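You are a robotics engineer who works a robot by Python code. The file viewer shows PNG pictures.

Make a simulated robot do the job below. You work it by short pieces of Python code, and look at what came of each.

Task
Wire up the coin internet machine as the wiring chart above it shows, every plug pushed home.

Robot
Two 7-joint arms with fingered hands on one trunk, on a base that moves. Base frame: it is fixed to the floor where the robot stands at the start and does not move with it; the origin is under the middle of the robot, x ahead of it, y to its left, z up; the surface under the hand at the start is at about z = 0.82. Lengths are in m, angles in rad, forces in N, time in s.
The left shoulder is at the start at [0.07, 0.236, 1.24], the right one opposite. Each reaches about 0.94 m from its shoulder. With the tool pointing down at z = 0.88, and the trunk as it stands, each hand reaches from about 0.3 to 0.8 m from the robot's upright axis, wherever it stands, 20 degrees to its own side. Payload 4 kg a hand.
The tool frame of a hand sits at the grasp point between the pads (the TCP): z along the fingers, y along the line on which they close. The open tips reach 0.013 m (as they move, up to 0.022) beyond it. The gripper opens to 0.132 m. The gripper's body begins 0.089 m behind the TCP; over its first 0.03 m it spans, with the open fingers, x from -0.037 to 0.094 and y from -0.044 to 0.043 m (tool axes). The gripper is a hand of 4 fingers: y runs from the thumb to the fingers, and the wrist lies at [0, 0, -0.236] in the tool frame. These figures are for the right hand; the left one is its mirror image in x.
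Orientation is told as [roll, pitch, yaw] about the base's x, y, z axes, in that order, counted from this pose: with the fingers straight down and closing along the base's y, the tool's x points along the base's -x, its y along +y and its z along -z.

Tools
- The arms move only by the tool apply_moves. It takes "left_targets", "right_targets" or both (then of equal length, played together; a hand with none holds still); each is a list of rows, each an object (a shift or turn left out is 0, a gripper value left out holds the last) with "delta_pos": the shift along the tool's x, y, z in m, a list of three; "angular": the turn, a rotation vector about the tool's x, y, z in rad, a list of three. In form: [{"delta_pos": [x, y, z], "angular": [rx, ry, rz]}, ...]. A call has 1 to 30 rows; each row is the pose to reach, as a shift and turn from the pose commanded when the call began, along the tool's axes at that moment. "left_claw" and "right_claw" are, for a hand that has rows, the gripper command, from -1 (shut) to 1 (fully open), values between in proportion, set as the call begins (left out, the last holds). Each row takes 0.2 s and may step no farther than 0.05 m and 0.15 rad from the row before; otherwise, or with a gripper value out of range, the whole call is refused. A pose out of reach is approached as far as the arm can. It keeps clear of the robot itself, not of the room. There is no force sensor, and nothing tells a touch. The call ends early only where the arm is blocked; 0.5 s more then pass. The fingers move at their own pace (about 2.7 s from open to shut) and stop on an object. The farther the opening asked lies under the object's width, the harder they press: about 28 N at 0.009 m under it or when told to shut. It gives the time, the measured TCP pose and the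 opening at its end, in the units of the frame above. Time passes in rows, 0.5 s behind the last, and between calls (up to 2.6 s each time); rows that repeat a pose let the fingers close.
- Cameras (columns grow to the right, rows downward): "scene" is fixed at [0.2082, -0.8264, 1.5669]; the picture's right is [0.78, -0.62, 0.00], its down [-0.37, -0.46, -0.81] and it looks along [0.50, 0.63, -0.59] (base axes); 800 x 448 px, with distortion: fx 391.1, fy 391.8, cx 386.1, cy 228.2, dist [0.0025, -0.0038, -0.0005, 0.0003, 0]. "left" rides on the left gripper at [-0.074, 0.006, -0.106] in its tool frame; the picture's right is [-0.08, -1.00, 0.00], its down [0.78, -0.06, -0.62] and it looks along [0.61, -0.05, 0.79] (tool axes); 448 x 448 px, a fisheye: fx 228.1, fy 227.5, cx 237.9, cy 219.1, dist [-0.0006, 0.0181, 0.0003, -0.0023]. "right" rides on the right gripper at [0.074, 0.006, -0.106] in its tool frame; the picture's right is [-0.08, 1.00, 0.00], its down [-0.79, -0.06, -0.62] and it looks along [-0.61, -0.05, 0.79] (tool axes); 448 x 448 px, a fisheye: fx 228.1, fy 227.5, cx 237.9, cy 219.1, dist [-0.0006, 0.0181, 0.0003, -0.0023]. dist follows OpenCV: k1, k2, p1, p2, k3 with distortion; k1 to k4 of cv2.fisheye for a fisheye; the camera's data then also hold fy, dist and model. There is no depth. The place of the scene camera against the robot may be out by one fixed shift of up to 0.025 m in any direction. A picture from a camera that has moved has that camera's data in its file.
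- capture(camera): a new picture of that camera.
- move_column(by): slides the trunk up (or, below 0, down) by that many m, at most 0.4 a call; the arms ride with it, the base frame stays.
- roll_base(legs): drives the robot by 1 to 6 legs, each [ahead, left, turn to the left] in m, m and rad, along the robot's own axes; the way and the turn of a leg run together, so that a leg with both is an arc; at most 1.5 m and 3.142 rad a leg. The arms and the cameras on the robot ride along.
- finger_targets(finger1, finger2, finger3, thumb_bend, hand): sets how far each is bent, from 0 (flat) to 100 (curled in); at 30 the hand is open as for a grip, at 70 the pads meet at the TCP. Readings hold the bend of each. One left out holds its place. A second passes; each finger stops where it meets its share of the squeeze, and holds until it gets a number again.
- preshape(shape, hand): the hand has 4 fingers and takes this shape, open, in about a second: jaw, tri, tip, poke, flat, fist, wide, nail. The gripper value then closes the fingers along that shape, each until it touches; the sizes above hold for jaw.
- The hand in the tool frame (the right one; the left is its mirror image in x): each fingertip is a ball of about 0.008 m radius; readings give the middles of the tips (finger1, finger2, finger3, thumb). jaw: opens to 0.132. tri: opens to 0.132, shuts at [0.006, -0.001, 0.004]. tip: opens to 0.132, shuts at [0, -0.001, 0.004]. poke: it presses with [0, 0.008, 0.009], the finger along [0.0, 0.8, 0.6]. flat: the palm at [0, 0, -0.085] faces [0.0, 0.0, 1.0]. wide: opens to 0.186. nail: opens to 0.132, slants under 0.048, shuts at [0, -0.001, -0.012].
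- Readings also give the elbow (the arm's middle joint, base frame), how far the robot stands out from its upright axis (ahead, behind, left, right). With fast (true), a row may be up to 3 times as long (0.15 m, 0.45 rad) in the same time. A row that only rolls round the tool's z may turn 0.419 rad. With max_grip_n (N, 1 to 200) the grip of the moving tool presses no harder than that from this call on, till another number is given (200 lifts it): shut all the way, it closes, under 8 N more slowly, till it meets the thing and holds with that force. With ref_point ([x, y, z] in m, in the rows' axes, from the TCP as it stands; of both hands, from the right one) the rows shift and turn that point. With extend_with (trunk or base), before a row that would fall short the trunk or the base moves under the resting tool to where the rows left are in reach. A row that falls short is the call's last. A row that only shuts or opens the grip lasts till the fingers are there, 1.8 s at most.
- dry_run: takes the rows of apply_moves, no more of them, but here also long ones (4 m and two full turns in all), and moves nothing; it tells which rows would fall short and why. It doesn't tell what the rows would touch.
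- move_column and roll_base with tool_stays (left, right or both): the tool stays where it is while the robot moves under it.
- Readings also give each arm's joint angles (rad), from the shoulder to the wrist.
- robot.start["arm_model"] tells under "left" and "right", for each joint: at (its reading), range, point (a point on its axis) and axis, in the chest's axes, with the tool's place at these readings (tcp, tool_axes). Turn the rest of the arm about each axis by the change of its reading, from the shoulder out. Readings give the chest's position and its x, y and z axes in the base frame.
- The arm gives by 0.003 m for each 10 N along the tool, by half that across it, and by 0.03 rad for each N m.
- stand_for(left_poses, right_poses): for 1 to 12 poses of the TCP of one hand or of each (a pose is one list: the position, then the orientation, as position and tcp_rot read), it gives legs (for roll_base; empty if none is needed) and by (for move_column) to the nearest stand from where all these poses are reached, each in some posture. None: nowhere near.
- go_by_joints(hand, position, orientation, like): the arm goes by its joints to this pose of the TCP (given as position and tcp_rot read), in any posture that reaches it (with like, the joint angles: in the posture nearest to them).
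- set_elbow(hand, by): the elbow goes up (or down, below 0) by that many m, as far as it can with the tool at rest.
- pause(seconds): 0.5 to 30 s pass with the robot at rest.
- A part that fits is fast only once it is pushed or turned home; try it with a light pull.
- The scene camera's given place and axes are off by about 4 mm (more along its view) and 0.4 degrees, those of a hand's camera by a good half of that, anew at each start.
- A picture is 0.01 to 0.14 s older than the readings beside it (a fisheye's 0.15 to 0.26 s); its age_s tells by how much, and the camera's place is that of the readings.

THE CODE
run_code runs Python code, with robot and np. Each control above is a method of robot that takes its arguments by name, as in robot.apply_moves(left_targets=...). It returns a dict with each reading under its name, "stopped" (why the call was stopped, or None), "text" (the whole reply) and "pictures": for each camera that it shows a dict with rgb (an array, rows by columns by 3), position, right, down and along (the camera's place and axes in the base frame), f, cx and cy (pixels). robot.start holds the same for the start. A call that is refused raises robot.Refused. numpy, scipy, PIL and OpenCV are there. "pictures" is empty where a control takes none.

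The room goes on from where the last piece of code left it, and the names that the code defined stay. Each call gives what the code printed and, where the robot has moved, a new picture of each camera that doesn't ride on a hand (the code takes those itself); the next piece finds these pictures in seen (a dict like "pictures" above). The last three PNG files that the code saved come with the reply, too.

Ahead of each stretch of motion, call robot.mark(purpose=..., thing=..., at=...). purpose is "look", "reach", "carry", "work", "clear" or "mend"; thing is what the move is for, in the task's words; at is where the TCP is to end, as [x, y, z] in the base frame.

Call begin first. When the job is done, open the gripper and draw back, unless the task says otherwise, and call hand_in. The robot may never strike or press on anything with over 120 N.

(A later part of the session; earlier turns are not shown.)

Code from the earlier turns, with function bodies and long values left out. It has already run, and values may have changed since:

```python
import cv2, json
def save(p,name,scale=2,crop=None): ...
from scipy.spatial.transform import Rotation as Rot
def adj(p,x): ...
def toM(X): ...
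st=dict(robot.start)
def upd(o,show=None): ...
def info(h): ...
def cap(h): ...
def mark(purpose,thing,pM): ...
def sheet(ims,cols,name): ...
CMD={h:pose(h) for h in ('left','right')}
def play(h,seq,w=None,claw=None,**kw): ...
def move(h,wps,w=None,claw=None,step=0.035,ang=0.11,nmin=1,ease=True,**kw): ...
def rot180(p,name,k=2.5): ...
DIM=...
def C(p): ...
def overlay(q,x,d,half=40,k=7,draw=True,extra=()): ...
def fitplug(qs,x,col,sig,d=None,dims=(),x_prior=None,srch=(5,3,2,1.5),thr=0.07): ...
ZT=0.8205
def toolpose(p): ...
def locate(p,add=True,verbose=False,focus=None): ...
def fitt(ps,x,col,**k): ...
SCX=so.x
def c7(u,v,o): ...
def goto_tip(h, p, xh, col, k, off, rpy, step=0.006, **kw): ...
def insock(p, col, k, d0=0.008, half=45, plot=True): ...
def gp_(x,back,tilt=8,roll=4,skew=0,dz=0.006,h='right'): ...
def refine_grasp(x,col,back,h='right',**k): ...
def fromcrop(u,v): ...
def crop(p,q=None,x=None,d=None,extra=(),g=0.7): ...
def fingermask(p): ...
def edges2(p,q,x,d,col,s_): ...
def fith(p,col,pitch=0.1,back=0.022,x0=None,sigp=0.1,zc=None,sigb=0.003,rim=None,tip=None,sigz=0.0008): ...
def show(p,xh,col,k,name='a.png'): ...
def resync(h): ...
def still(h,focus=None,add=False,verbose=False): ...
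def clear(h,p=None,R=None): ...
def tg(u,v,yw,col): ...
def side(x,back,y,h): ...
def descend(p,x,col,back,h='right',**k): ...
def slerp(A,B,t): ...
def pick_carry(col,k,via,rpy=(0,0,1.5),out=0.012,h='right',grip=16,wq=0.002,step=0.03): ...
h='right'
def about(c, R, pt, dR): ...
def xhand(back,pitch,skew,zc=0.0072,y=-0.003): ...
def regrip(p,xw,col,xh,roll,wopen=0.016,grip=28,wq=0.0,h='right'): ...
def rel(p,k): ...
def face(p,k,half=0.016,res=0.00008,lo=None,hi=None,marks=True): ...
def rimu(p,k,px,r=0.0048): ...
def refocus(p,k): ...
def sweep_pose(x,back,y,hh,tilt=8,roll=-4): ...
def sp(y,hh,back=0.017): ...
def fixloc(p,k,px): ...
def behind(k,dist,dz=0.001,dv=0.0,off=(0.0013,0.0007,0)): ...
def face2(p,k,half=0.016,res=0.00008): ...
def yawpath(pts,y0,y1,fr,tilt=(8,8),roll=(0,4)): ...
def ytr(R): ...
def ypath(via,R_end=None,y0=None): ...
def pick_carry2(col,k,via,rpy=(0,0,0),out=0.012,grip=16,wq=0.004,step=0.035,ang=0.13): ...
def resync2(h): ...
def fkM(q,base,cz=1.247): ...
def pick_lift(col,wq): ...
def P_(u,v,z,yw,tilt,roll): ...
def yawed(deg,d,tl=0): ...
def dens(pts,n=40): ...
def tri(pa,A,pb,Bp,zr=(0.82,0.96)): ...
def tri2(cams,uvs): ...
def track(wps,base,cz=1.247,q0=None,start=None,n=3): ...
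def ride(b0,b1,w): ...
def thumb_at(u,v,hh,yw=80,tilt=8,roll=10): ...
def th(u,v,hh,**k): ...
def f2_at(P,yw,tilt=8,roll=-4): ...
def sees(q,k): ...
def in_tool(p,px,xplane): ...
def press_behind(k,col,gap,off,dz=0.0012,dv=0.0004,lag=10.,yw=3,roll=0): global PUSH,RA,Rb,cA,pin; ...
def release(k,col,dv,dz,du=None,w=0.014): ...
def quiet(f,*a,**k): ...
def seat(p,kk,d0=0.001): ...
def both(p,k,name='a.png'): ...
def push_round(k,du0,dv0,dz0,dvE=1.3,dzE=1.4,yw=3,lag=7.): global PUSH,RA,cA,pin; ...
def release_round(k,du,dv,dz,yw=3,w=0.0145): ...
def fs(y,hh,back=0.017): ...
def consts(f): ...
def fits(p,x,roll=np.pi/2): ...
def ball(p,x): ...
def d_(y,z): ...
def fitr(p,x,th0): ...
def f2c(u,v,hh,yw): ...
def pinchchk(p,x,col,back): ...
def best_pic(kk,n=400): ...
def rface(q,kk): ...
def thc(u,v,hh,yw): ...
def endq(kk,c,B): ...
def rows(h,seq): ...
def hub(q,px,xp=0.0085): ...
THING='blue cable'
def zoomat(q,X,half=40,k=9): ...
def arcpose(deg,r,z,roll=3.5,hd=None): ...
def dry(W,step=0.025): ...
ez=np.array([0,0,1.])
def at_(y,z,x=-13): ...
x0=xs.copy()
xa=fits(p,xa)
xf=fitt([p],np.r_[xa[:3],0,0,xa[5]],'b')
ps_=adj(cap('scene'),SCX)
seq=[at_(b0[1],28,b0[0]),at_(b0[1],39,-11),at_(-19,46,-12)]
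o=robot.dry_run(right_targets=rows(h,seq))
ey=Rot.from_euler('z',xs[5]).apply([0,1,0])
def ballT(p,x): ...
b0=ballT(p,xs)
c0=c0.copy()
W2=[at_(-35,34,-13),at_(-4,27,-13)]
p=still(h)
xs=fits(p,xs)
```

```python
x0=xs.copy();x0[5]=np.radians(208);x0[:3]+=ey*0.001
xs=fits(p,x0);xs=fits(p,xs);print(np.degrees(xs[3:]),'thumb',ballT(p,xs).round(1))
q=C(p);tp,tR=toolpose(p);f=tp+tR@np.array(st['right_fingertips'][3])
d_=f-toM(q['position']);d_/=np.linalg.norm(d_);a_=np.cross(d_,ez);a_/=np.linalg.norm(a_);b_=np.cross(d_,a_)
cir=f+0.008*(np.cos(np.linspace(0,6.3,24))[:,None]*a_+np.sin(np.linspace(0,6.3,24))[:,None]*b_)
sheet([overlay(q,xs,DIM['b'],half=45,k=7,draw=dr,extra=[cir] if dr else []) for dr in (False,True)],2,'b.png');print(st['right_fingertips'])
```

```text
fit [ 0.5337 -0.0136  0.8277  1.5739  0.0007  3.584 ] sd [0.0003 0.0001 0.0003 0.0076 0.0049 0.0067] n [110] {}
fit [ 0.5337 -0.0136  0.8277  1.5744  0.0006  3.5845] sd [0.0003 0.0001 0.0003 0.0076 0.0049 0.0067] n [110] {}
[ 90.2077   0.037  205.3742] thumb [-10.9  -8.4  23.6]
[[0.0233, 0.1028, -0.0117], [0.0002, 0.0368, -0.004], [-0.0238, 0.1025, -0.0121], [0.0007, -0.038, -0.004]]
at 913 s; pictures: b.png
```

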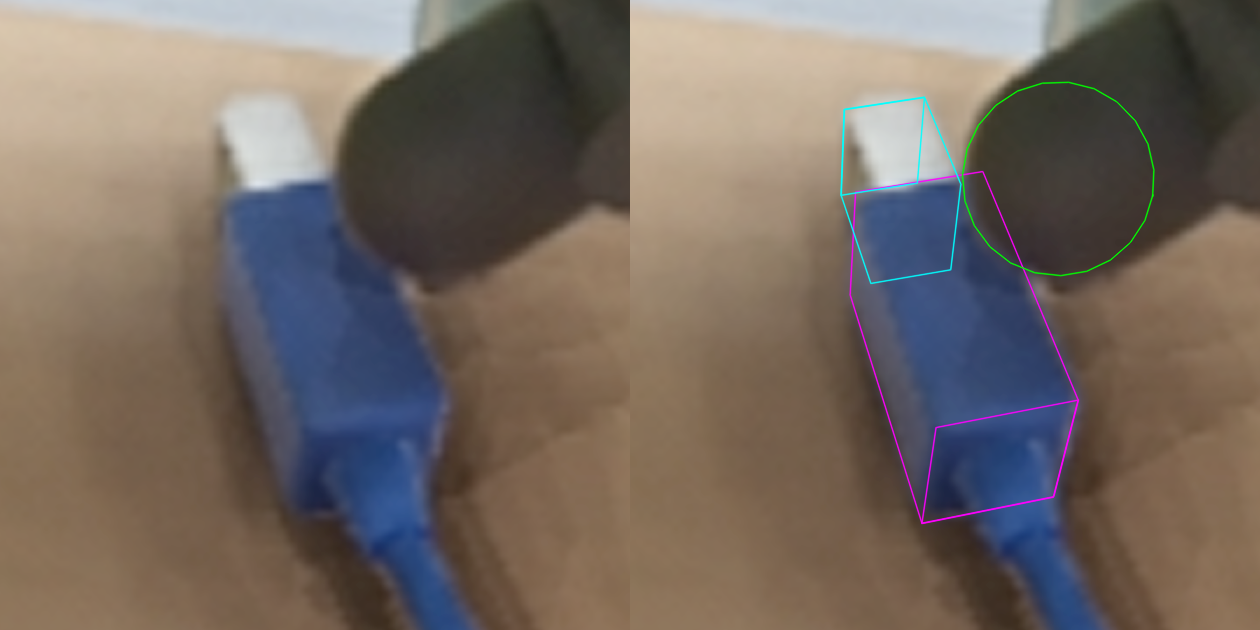

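```python
ey=Rot.from_euler('z',xs[5]).apply([0,1,0]);ex=Rot.from_euler('z',xs[5]).apply([1,0,0])
b0=ballT(p,xs);b0[2]-=(toolpose(p)[0]-CMD[h][0])[2]*1000*0.8;print(b0);c0,Rr=CMD[h];c0=c0.copy()
def rollpt(th_,s0=-4,I=1.7):
    t=np.radians(th_);s_=min(s0+8*t,6);n_=22.2-I
    return at_((6+s_)*np.cos(t)-n_*np.sin(t)-6,(6+s_)*np.sin(t)+n_*np.cos(t))
seq=[at_(-5,25),at_(-3.5,23.5),at_(-3.7,20.5)]+[rollpt(a) for a in (10,24,38,52,66)]
o=robot.dry_run(right_targets=rows(h,seq));print(o['text'][:40])
assert o['text'].startswith('every')
mark('mend',THING,seq[-1][0]);play(h,seq)
p=still(h);print('thumb',ballT(p,xs).round(1),'tool-cmd',((toolpose(p)[0]-CMD[h][0])*1000).round(1),st['right_fingertips'][3])
rot180(p,'a.png',2)
sheet([overlay(C(p),xs,DIM['b'],half=45,k=7,draw=dr) for dr in (False,True)],2,'b.png')
```

```text
[-10.8997  -8.3541  24.4214]
every row is in reach
right fingertips a
thumb [-15.5 -21.   20.9] tool-cmd [0.9 0.9 0.4] [0.0005, -0.0379, -0.0056]
at 916 s; pictures: scene, a.png, b.png
```

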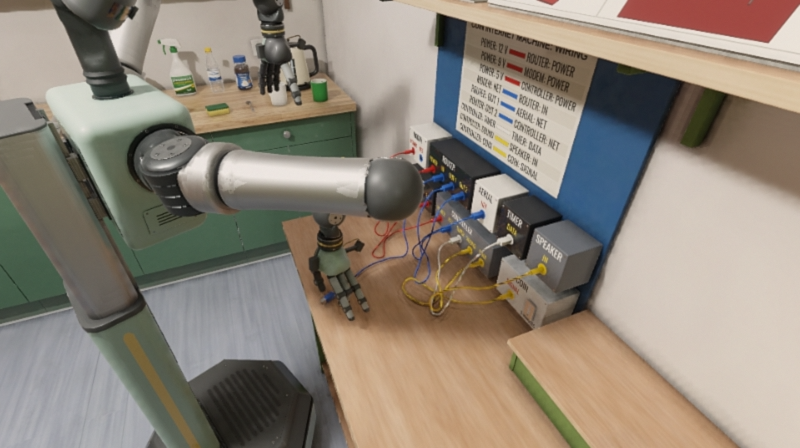

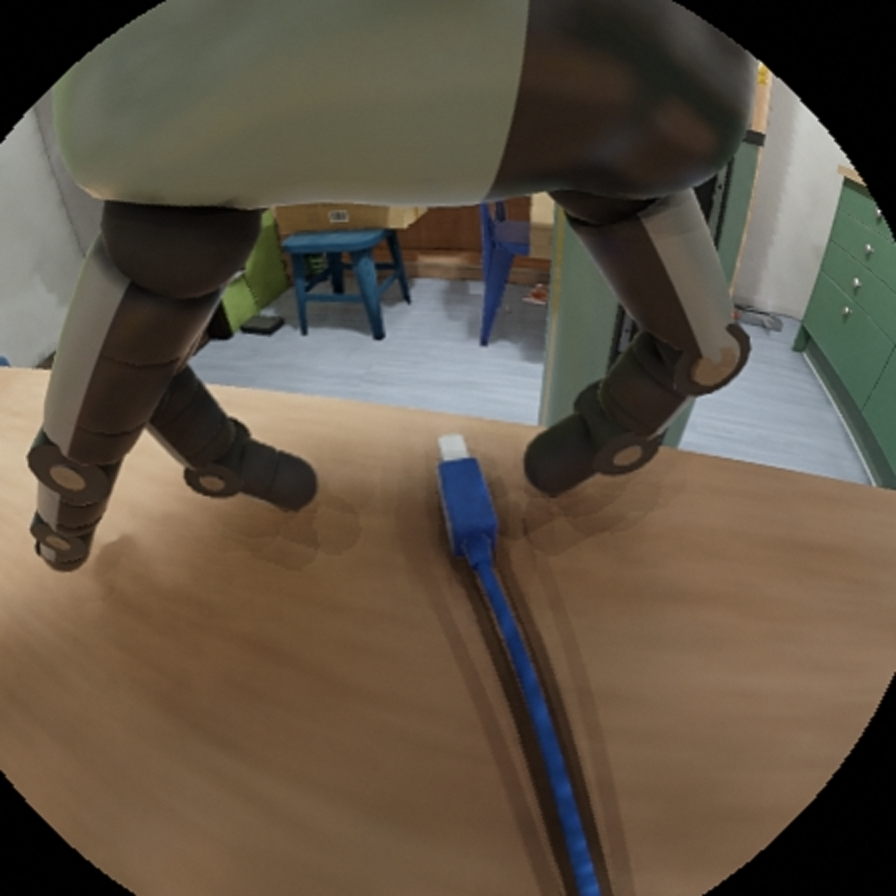

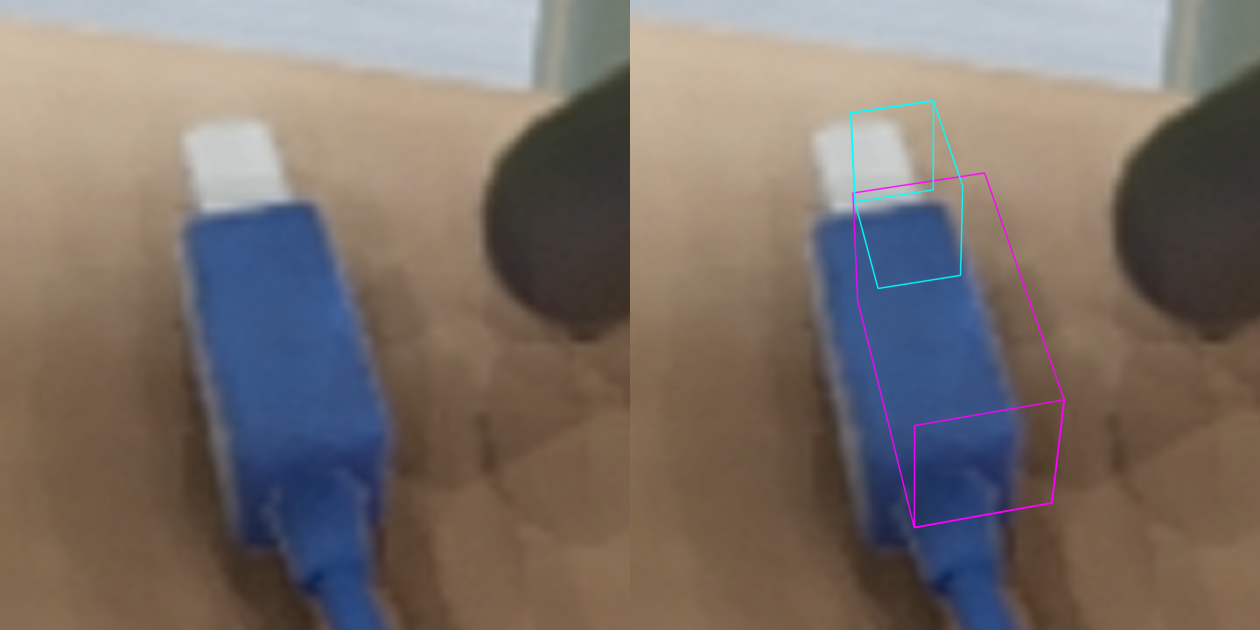

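```python
xo=xs.copy();x0=xs.copy();x0[:3]+=ey*0.0035-ex*0.002
def relx(x): return (Rot.from_euler('z',-xo[5]).apply(x[:3]-xo[:3])*1000).round(1),np.degrees(x[3:]).round(1)
xs=quiet(fits,p,x0);xs=quiet(fits,p,xs);print(st['t'],relx(xs),ballT(p,xs).round(1))
pA=p
upd(robot.pause(seconds=1.5));p=still(h);xs=quiet(fits,p,xs);xs=quiet(fits,p,xs);print(st['t'],relx(xs),ballT(p,xs).round(1),((toolpose(p)[0]-CMD[h][0])*1000).round(1))
f_=lambda q:cv2.resize(np.ascontiguousarray(q['rgb'][::-1,::-1][205:300,195:300]),None,fx=6,fy=6,interpolation=cv2.INTER_CUBIC)
sheet([f_(pA),f_(p)],2,'b.png')
```

```text
915.6 (array([-2.1,  3.6, -0.2]), array([ 89.1,   0. , 204.5])) [-13.  -24.8  20.9]
917.6 (array([-2.1,  3.6, -0.2]), array([ 88.9,   0. , 204.6])) [-13.1 -24.7  20.9] [0.9 0.8 0.5]
at 918 s; pictures: scene, b.png
```

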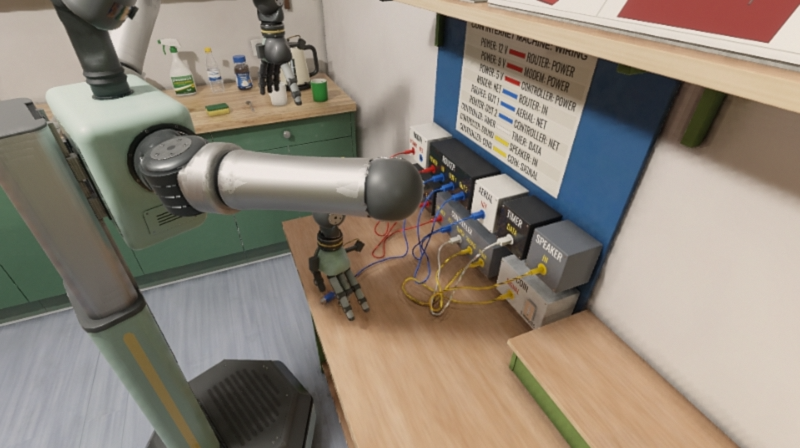

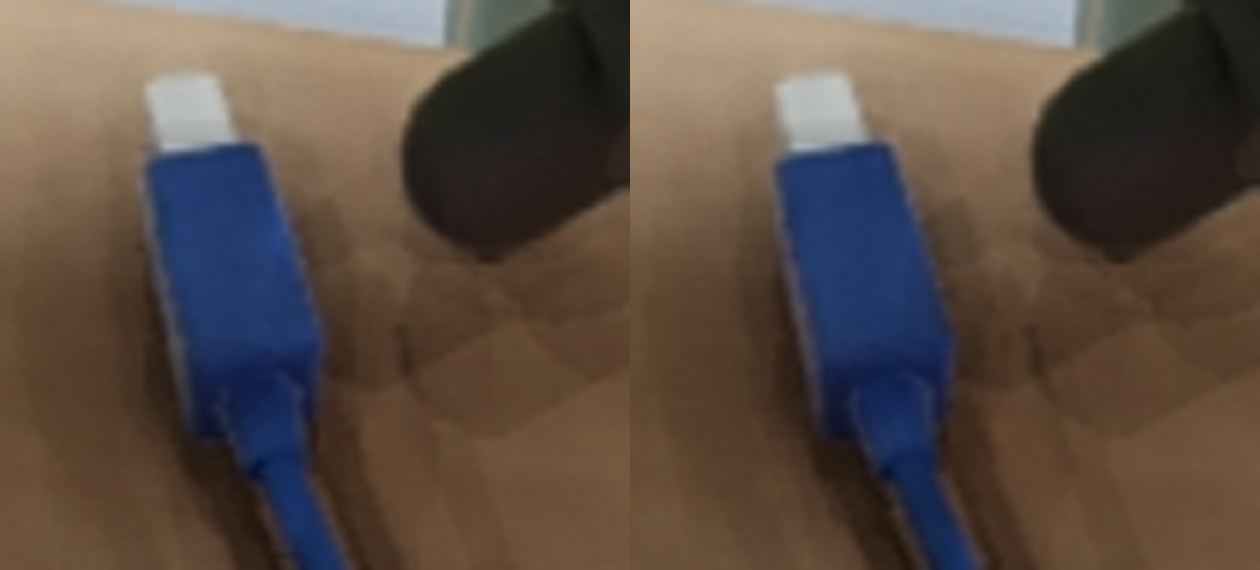

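```python
ey=Rot.from_euler('z',xs[5]).apply([0,1,0]);ex=Rot.from_euler('z',xs[5]).apply([1,0,0])
b0=ballT(p,xs);b0[2]=19.8;print(b0);c0,Rr=CMD[h];c0=c0.copy()
seq=[at_(-21,27),at_(-10,31),at_(-3,30),at_(-3,26),at_(-3,22.7),at_(-7,22.9),at_(-11,22.4),at_(-13,21.7)]
o=robot.dry_run(right_targets=rows(h,seq));assert o['text'].startswith('every')
mark('mend',THING,seq[-1][0]);play(h,seq)
p=cap(h);locate(p,False,False,None);print('thumb',ballT(p,xs).round(1),'tool-cmd',((toolpose(p)[0]-CMD[h][0])*1000).round(1),st['right_fingertips'][3])
rot180(p,'a.png',2)
sheet([overlay(C(p),xs,DIM['b'],half=45,k=7,draw=dr) for dr in (False,True)],2,'b.png')
```

```text
[-13.1029 -24.7218  19.8   ]
thumb [-12.2 -15.1  21.4] tool-cmd [ 0.5 -0.2 -0.2] [0.0004, -0.0408, -0.0049]
at 920 s; pictures: scene, a.png, b.png
```

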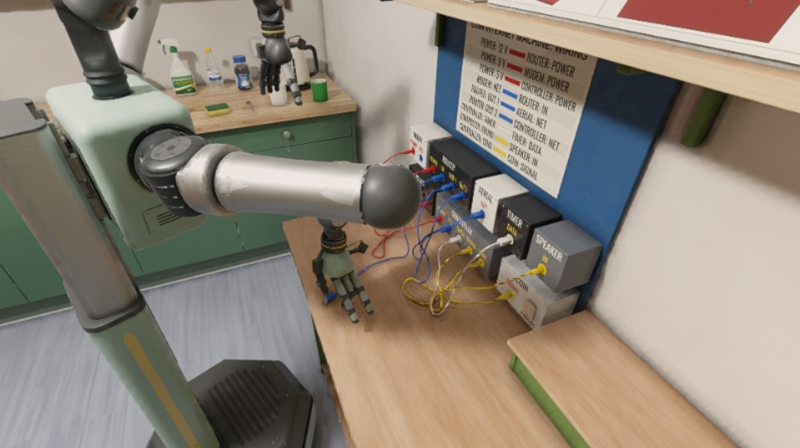

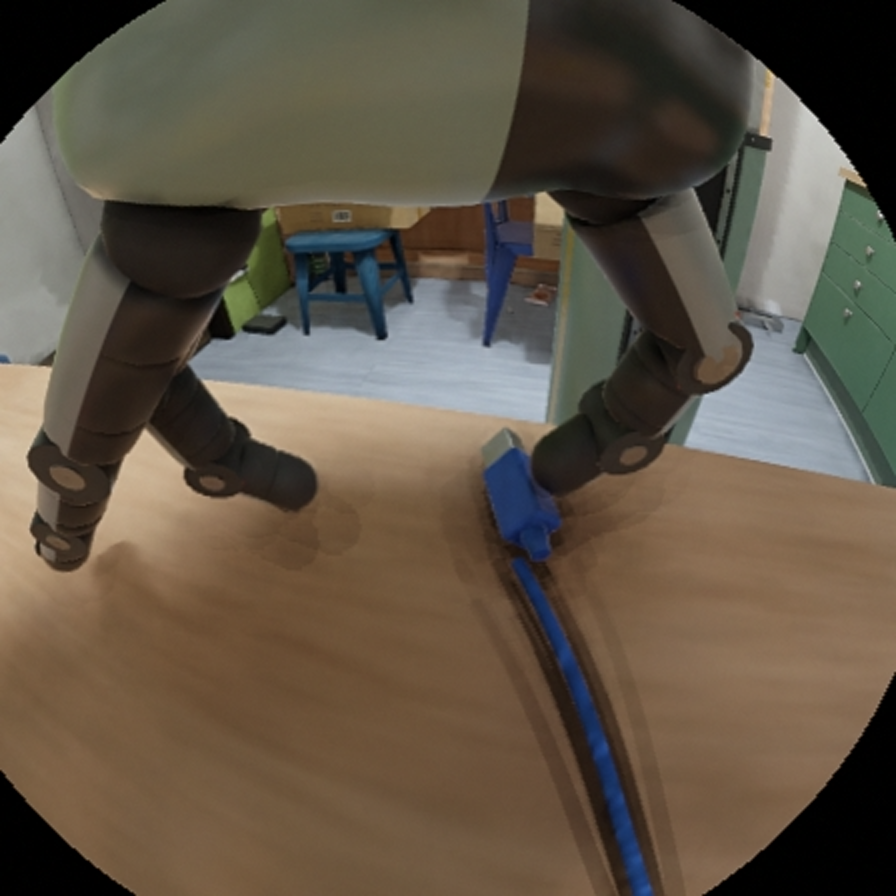

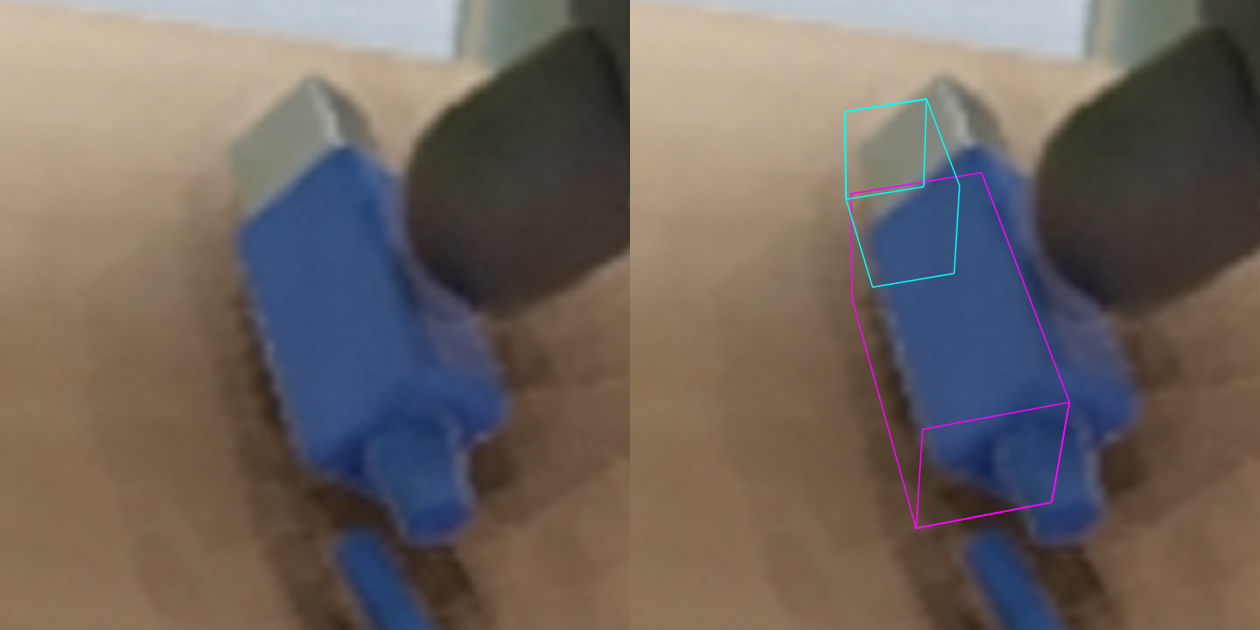

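```python
pB=p
p=cap(h);locate(p,False,False,None)
f_=lambda q:cv2.resize(np.ascontiguousarray(q['rgb'][::-1,::-1][205:320,215:320]),None,fx=6,fy=6,interpolation=cv2.INTER_CUBIC)
sheet([f_(pB),f_(p)],2,'b.png');print(pB.get('age_s'),p.get('age_s'))
ps_=adj(cap('scene'),SCX);save(ps_['rgb'][160:320,300:480].copy(),'a.png',5)
```

```text
0.189 0.189
at 920 s; pictures: b.png, a.png
```

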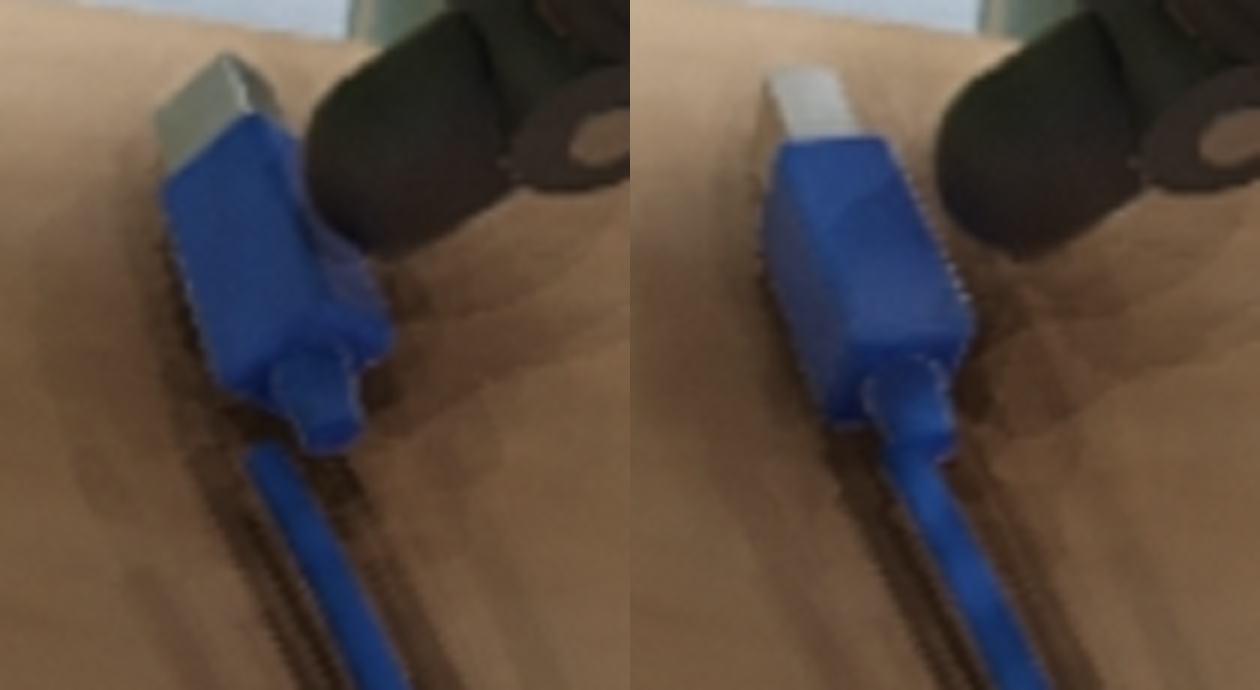

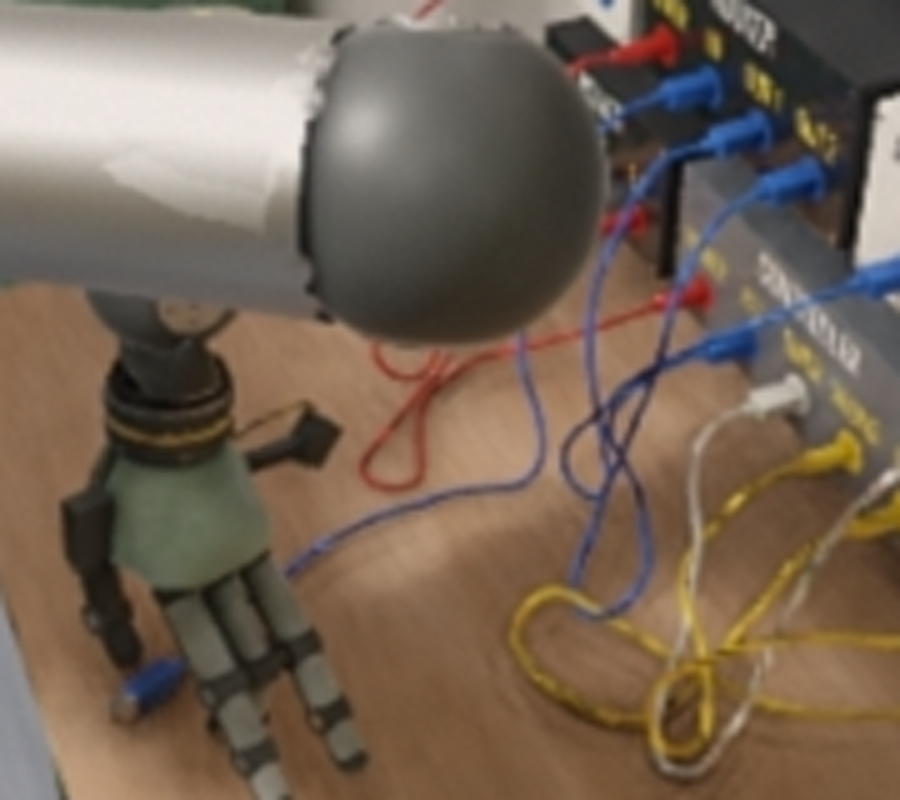

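```python
xo=xs.copy()
def fitroll(p,th0,yc=None):
    t=np.radians(th0);yc=-(6-6*np.cos(t)+7.1*np.sin(t)) if yc is None else yc;zc=0.006*np.sin(t)+0.0071*np.cos(t)
    x0=np.r_[(xo[:3]+ey*yc/1000)[:2],ZT+zc,np.pi/2+t,0,xo[5]]
    for _ in range(2):x0=quiet(fitplug,[C(p)],x0,'b',[.003,.003,.0008,0.3,.02,.1],x_prior=x0)[0]
    return x0
xB=fitroll(pB,55,-3);print('B',relx(xB))
xC=fitroll(p,12,0);print('C',relx(xC))
pC=p;p=still(h);xs=quiet(fits,p,np.r_[xC[:3],np.pi/2,0,xC[5]]);xs=quiet(fits,p,xs);print('now',relx(xs),ballT(p,xo).round(1),((toolpose(p)[0]-CMD[h][0])*1000).round(1),st['right_fingertips'][3])
sheet([overlay(C(q),x_,DIM['b'],half=35,k=7) for q,x_ in ((pB,xB),(pC,xC),(p,xs))],3,'b.png')
```

```text
B (array([ 1.8, -4.5,  0.4]), array([138.2,   0.2, 205. ]))
C (array([ 1.3,  1. , -0.2]), array([ 98.2,   0.3, 208.2]))
now (array([-0.4,  3.4,  0.1]), array([ 90.3,   0.1, 207.8])) [-12.6 -13.5  22.7] [ 0.3 -0.1  0.1] [0.001, -0.039, -0.006]
at 920 s; pictures: scene, b.png
```

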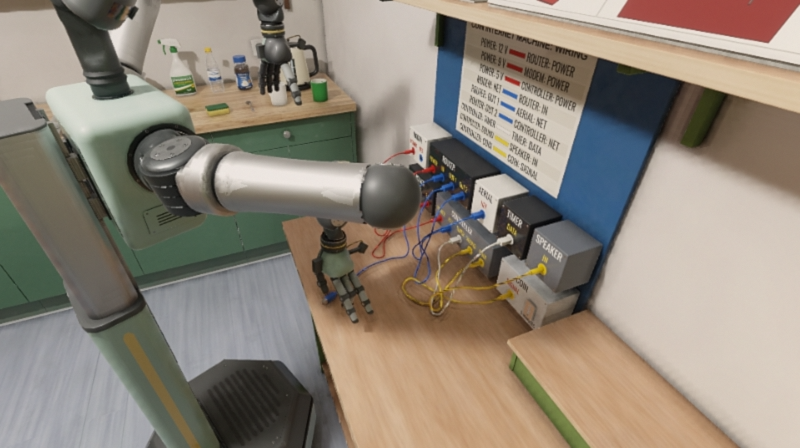

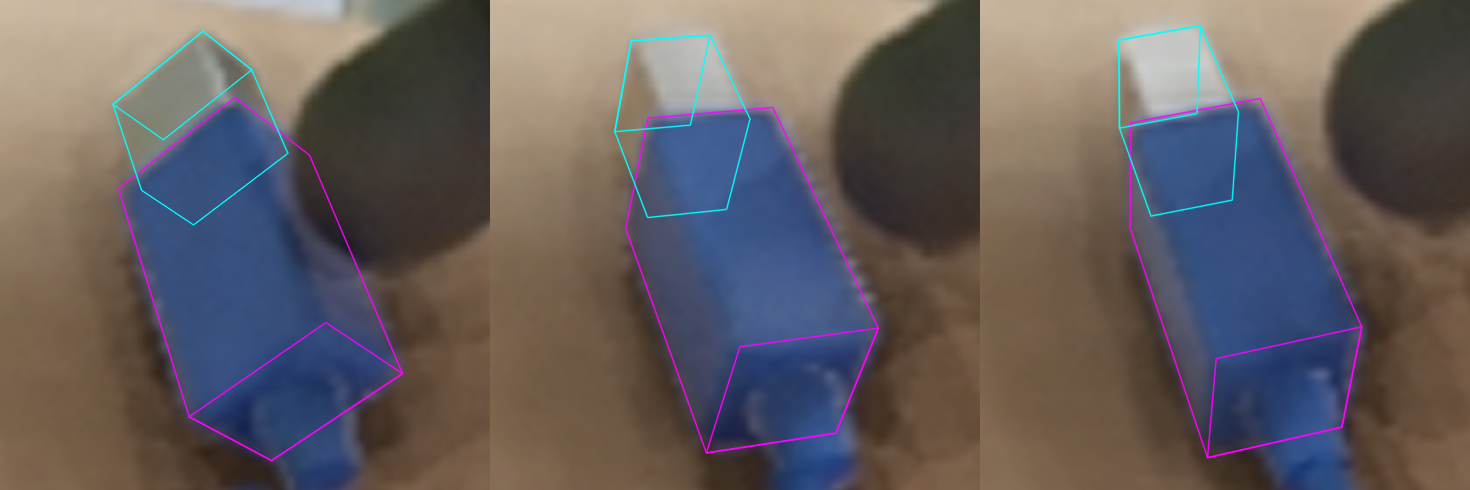

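```python
ey=Rot.from_euler('z',xs[5]).apply([0,1,0]);ex=Rot.from_euler('z',xs[5]).apply([1,0,0])
c0,Rr=CMD[h];c0=c0.copy()
gh,Rh=gp_(xs,0.013,roll=-3,dz=0.031);gh=gh+ey*0.0035
W2=[(c0+[0,0,0.009],Rr),(gh+[0,0,0.004],Rh),(gh,Rh)]
assert dry(W2,0.012).startswith('every')
mark('mend',THING,gh)
move(h,W2[:1],step=0.01,ease=False)
move(h,W2[1:],step=0.008,w=0.005,nmin=6)
p=still(h);xs=fits(p,xs);xs=fits(p,xs)
print('thumb',ballT(p,xs).round(1),'finger',ball(p,xs).round(1),'tool-cmd',((toolpose(p)[0]-CMD[h][0])*1000).round(1),st['right_fingertips']);info(h)
rot180(p,'a.png',2)
sheet([overlay(C(p),xs,DIM['b'],half=45,k=7,draw=dr) for dr in (False,True)],2,'b.png')
```

```text
fit [ 0.5386 -0.0175  0.8275  1.5619  0.0003  3.6095] sd [0.0003 0.0001 0.0003 0.0071 0.005  0.0062] n [116] {}
fit [ 0.5386 -0.0175  0.8275  1.5618  0.0003  3.6094] sd [0.0003 0.0001 0.0003 0.0071 0.005  0.0062] n [116] {}
thumb [-13.7  -8.3  33.1] finger [-13.8  15.5  30.9] tool-cmd [0.1 0.7 0.1] [[0.0227, 0.0981, -0.0086], [0.0004, 0.0099, -0.0125], [-0.0231, 0.1011, -0.0108], [0.0006, -0.014, -0.0135]]
right t 922.9 M [ 0.5509 -0.0167  0.8392] rpy [-0.052  -0.14   -2.6478] w 0.0064 bend [4.0, 74.0, 2.0, 89.0] q [ 1.77  1.16 -2.18  2.41 -1.24 -0.11 -2.08] elb [ 0.59   -0.2759  1.2509]
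at 923 s; pictures: scene, a.png, b.png
```

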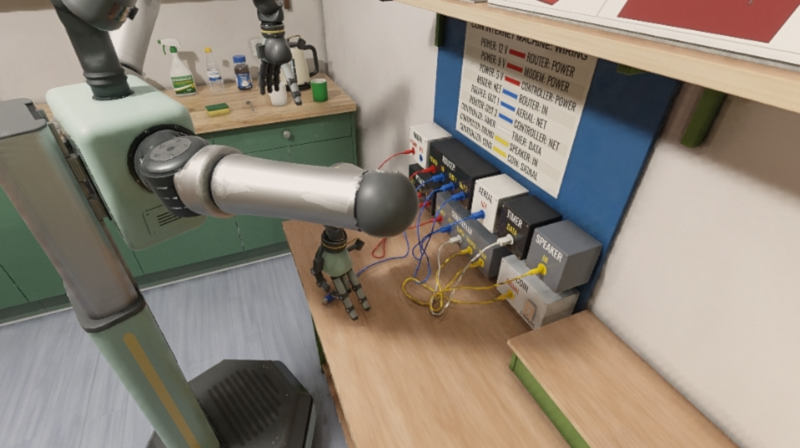

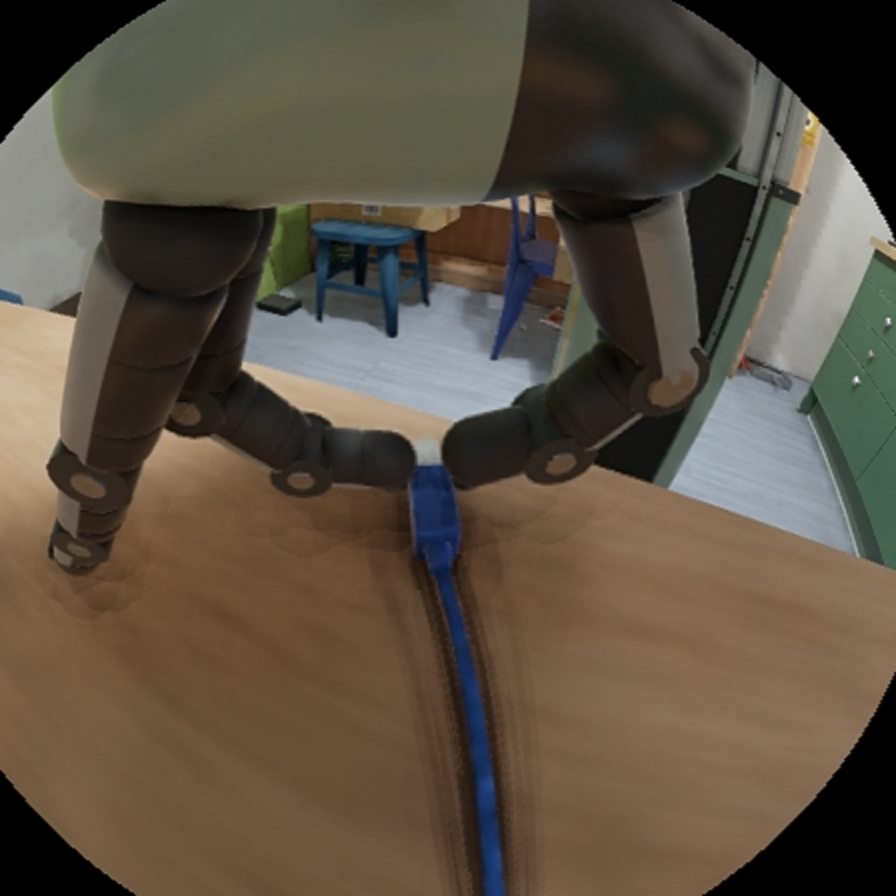

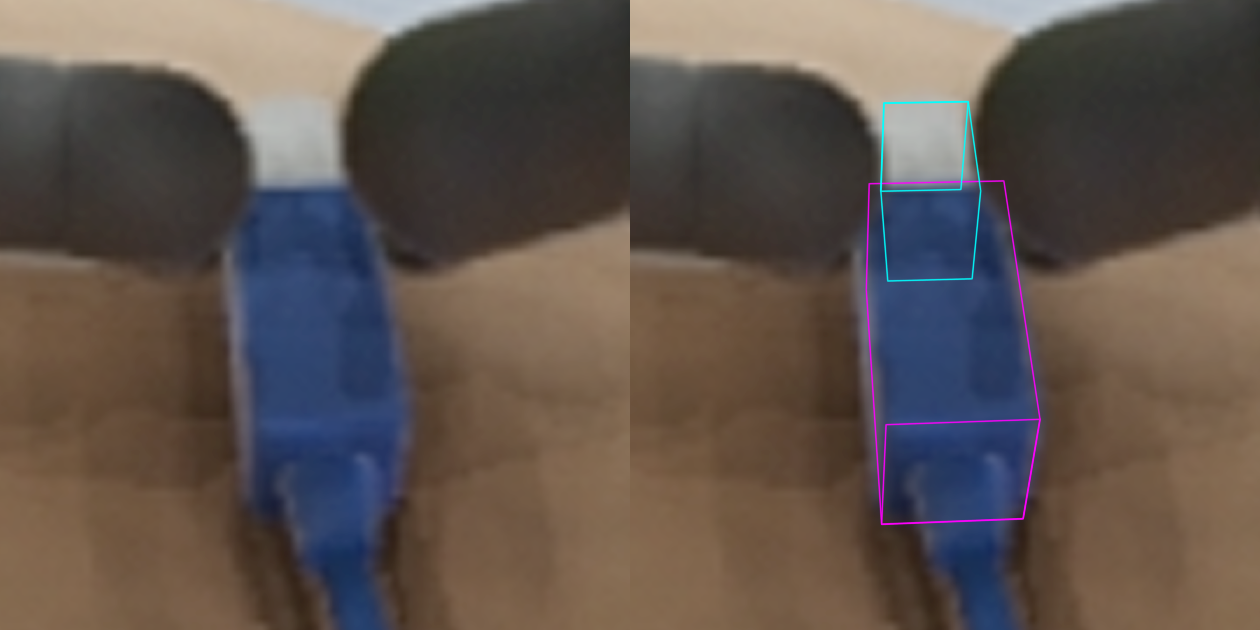

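```python
ey=Rot.from_euler('z',xs[5]).apply([0,1,0]);ex=Rot.from_euler('z',xs[5]).apply([1,0,0]);xo=xs.copy()
b0=ballT(p,xs);b0[2]=32.5;c0,Rr=CMD[h];c0=c0.copy()
seq=[at_(*a) for a in [(-5.8,27.5),(-5.5,22.3),(-6.5,22.3),(-9.5,22.7),(-13,22.4),(-16.5,22.6),(-20,23.7),(-24,24.2),(-28,23.7),(-31,21.7)]]
o=robot.dry_run(right_targets=rows(h,seq));assert o['text'].startswith('every')
mark('mend',THING,seq[-1][0]);play(h,seq)
pB=cap(h);p=still(h)
print('thumb',ballT(p,xo).round(1),'finger',ball(p,xo).round(1),'tool-cmd',((toolpose(p)[0]-CMD[h][0])*1000).round(1),st['right_fingertips'])
rot180(p,'a.png',2)
f_=lambda q:cv2.resize(np.ascontiguousarray(q['rgb'][::-1,::-1][205:320,140:255]),None,fx=6,fy=6,interpolation=cv2.INTER_CUBIC)
sheet([f_(pB),f_(p)],2,'b.png')
```

```text
thumb [-11.7 -29.   22.6] finger [-11.7  -6.7  21.3] tool-cmd [-0.4 -0.   1.4] [[0.0234, 0.1027, -0.0125], [-0.0002, 0.01, -0.0123], [-0.024, 0.0962, -0.0058], [0.0002, -0.0123, -0.0125]]
at 926 s; pictures: scene, a.png, b.png
```

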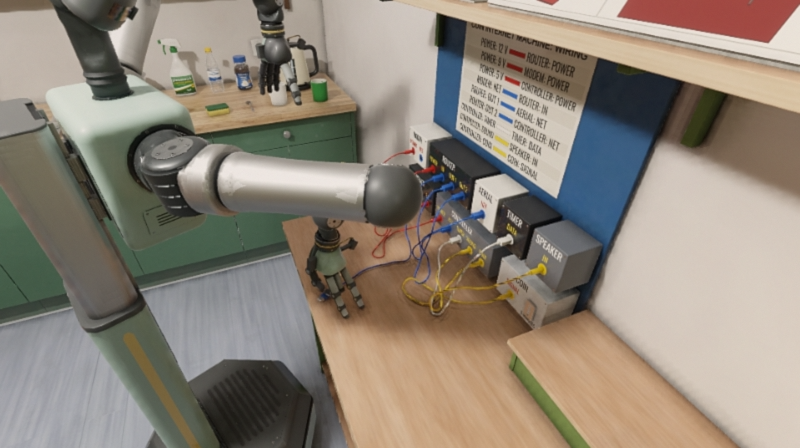

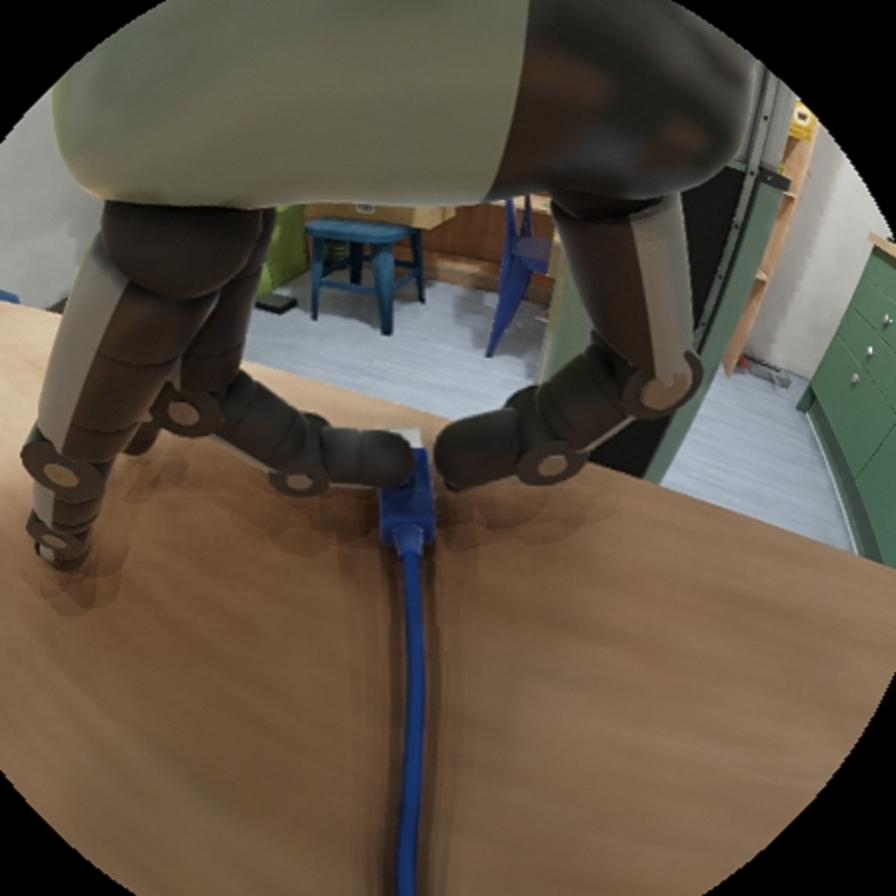

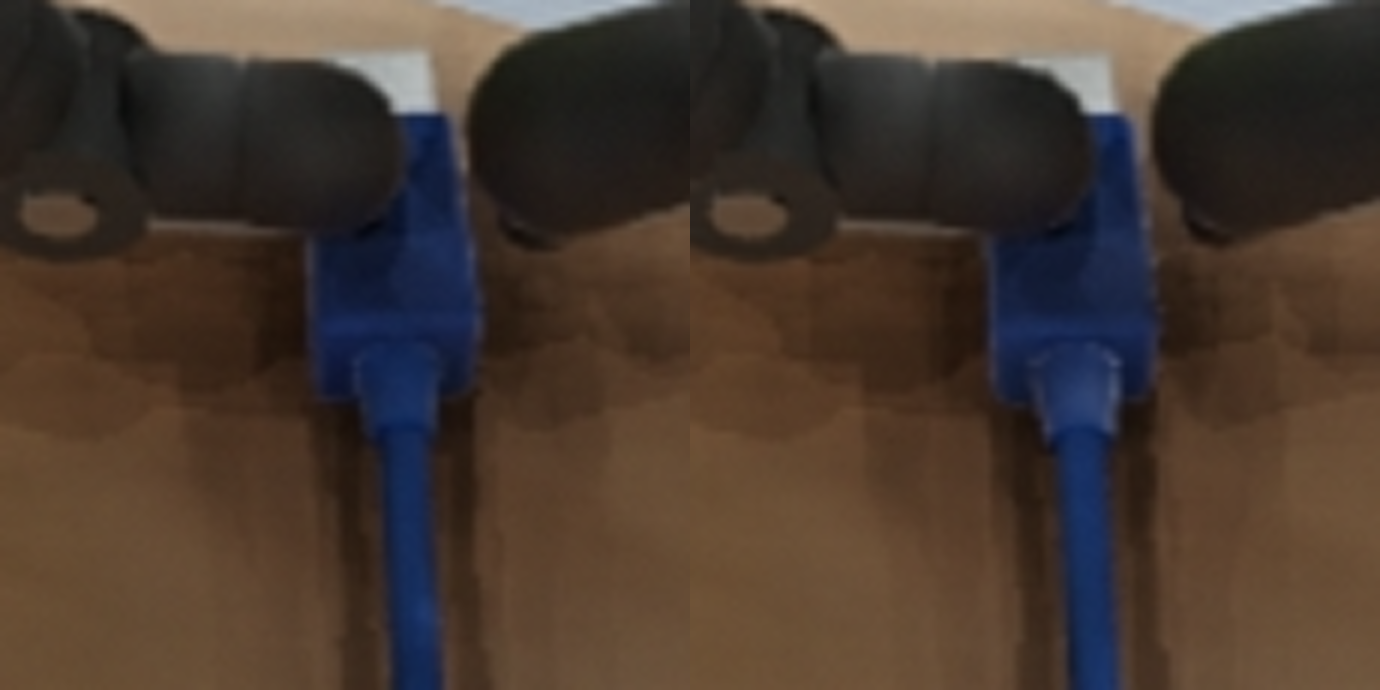

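```python
x0=np.r_[(xo[:3]-ey*0.010)[:2],ZT+0.0063,0,0,xo[5]-np.radians(2)]
x=fitt([p],x0,'b');x=fitt([p],x,'b')
g,Rg=gp_(x,0.0236,roll=3,dz=0.007);c0,Rr=CMD[h];c0=c0.copy()
mark('reach',THING,g)
play(h,[(c0+[0,0,0.002],Rr),(c0+[0,0,0.005],Rr),(c0+[0,0,0.009],Rr)])
move(h,[(g+[0,0,0.021],Rg)],step=0.008,w=0.024,nmin=4)
p=still(h);x=fitt([p],x,'b');x=fitt([p],x,'b');print(np.degrees(x[5]))
rot180(p,'a.png',2)
sheet([overlay(C(p),x,DIM['b'],half=45,k=7,draw=dr) for dr in (False,True)],2,'b.png');info(h)
```

```text
fit [ 0.5316 -0.0053  0.827  -0.0051 -0.0007  3.4661] sd [0.0003 0.0002 0.0003 0.0098 0.005  0.0105] n [35] {}
fit [ 0.5318 -0.006   0.8269 -0.0041  0.002   3.6177] sd [0.0002 0.0002 0.0003 0.0084 0.0049 0.0066] n [96] {}
fit [ 0.5318 -0.006   0.8268  0.      0.      3.6177] sd [0.004  0.004  0.0003 0.01   0.005  0.2   ] n [0] {}
fit [ 0.5318 -0.006   0.8268  0.      0.      3.6177] sd [0.004  0.004  0.0003 0.01   0.005  0.2   ] n [0] {}
207.27859466083507
right t 928.8 M [0.5522 0.0012 0.8366] rpy [ 0.05   -0.145  -2.6738] w 0.0228 bend [1.0, 68.0, 7.0, 52.0] q [ 1.73  0.96 -2.14  2.4  -1.29 -0.14 -1.87] elb [ 0.6306 -0.2198  1.2538]
at 929 s; pictures: scene, a.png, b.png
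```

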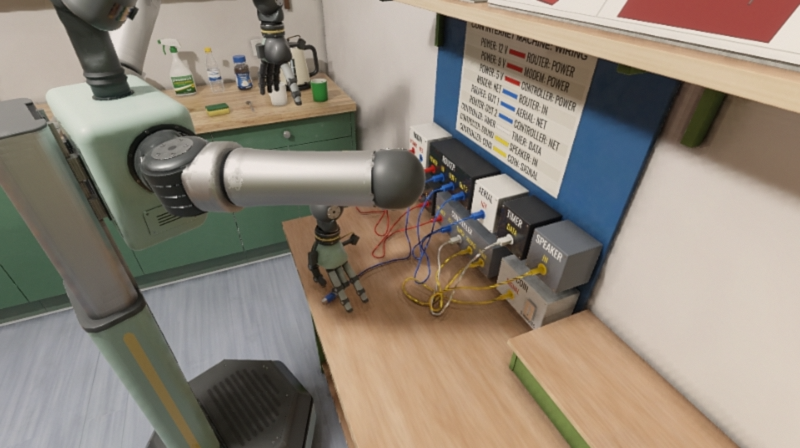

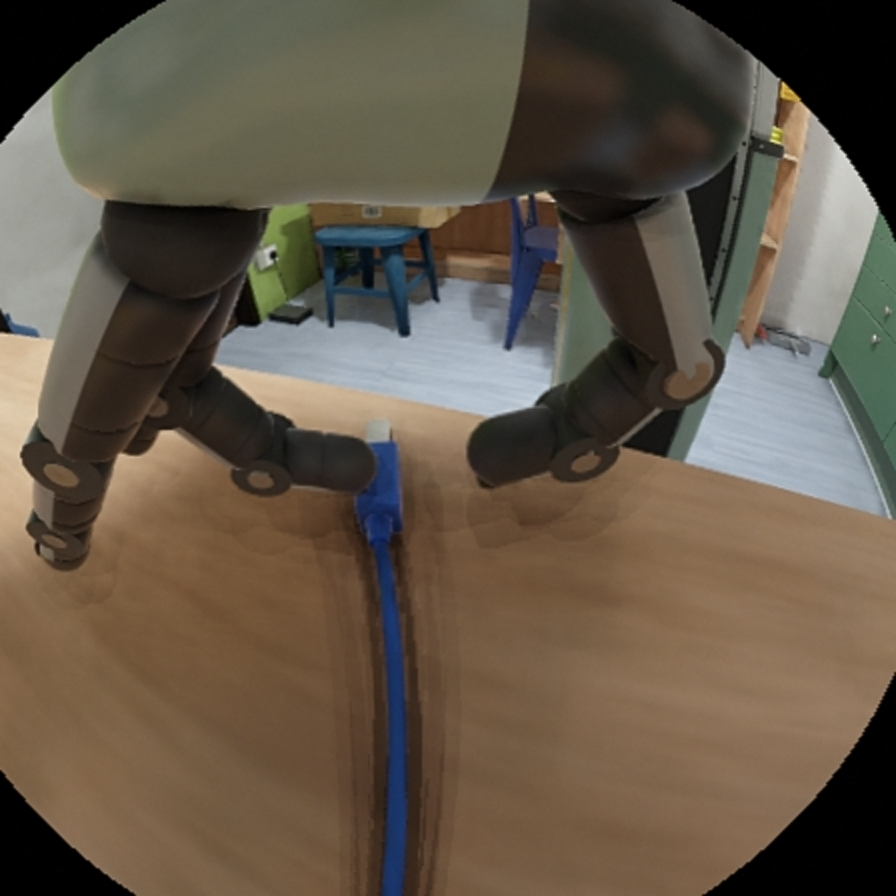

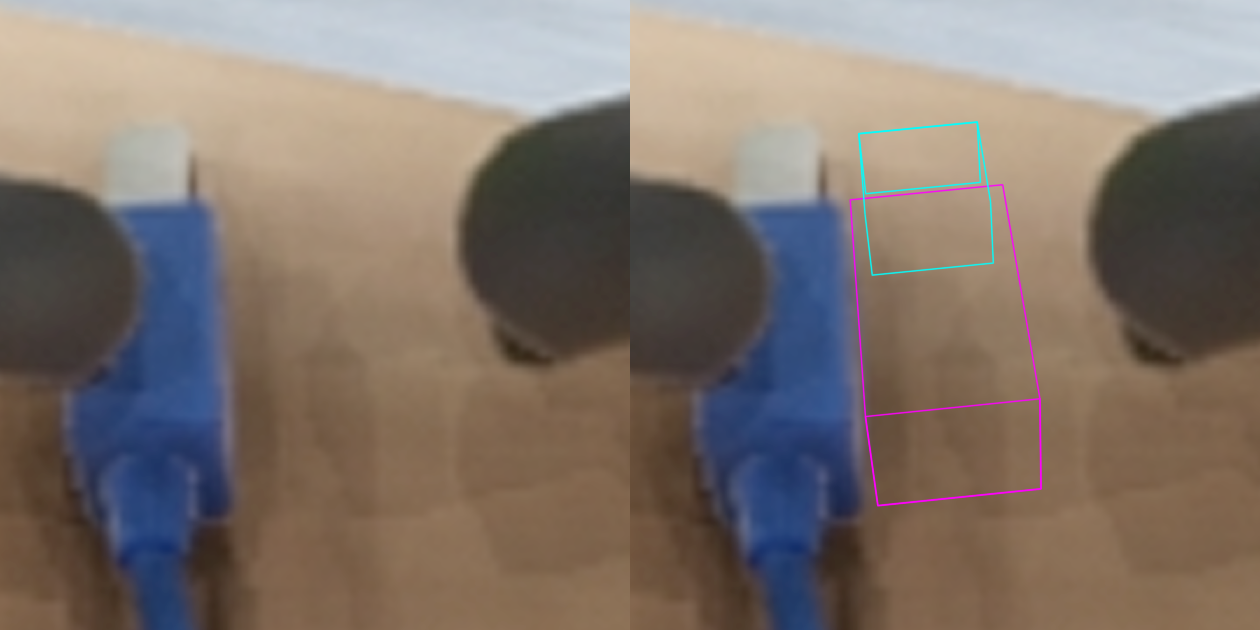

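```python
x0=np.r_[(x[:3]+ey*0.0145)[:2],ZT+0.0074,np.pi/2,0,x[5]-np.radians(4)]
xs=fits(p,x0);xs=fits(p,xs);print(np.degrees(xs[5]),relx(xs))
ey=Rot.from_euler('z',xs[5]).apply([0,1,0]);ex=Rot.from_euler('z',xs[5]).apply([1,0,0])
gh,Rh=gp_(xs,0.013,roll=1.5,dz=0.0305);gh=gh-ey*0.005
W2=[((CMD[h][0]+gh)/2+[0,0,0.002],Rh),(gh,Rh)]
assert dry(W2,0.012).startswith('every')
mark('mend',THING,gh)
move(h,W2,step=0.008,w=0.005,nmin=4)
p=still(h);xs=fits(p,xs);xs=fits(p,xs)
print('thumb',ballT(p,xs).round(1),'finger',ball(p,xs).round(1),'tool-cmd',((toolpose(p)[0]-CMD[h][0])*1000).round(1),st['right_fingertips']);info(h)
ps_=adj(cap('scene'),SCX);save(ps_['rgb'][160:320,300:480].copy(),'a.png',5)
sheet([overlay(C(p),xs,DIM['b'],half=45,k=7,draw=dr) for dr in (False,True)],2,'b.png')
```

```text
fit [ 0.5395 -0.0178  0.8277  1.5776  0.0002  3.5972] sd [0.0003 0.0002 0.0003 0.0077 0.005  0.0062] n [95] {}
fit [ 0.5396 -0.0178  0.8278  1.5776  0.0002  3.5974] sd [0.0003 0.0002 0.0003 0.0077 0.005  0.0062] n [95] {}
206.11849925337714 (array([-0.8,  0.7,  0.2]), array([ 90.4,   0. , 206.1]))
fit [ 0.5388 -0.0176  0.8281  1.5745  0.0022  3.579 ] sd [0.0003 0.0002 0.0003 0.0083 0.005  0.0074] n [99] {}
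fit [ 0.5388 -0.0176  0.8281  1.5741  0.0022  3.5791] sd [0.0003 0.0002 0.0003 0.0084 0.005  0.0074] n [98] {}
thumb [-13.3 -15.5  30.3] finger [-14.1   7.1  30. ] tool-cmd [0.2 0.1 0. ] [[0.0233, 0.1033, -0.0119], [0.0002, 0.0104, -0.0112], [-0.0226, 0.1001, -0.0093], [-0.0003, -0.0122, -0.012]]
right t 930.5 M [ 0.5481 -0.0089  0.8389] rpy [ 0.029  -0.143  -2.6878] w 0.0054 bend [0.0, 73.0, 3.0, 88.0] q [ 1.76  1.03 -2.18  2.42 -1.27 -0.13 -1.91] elb [ 0.6145 -0.2403  1.2577]
at 930 s; pictures: scene, a.png, b.png
```

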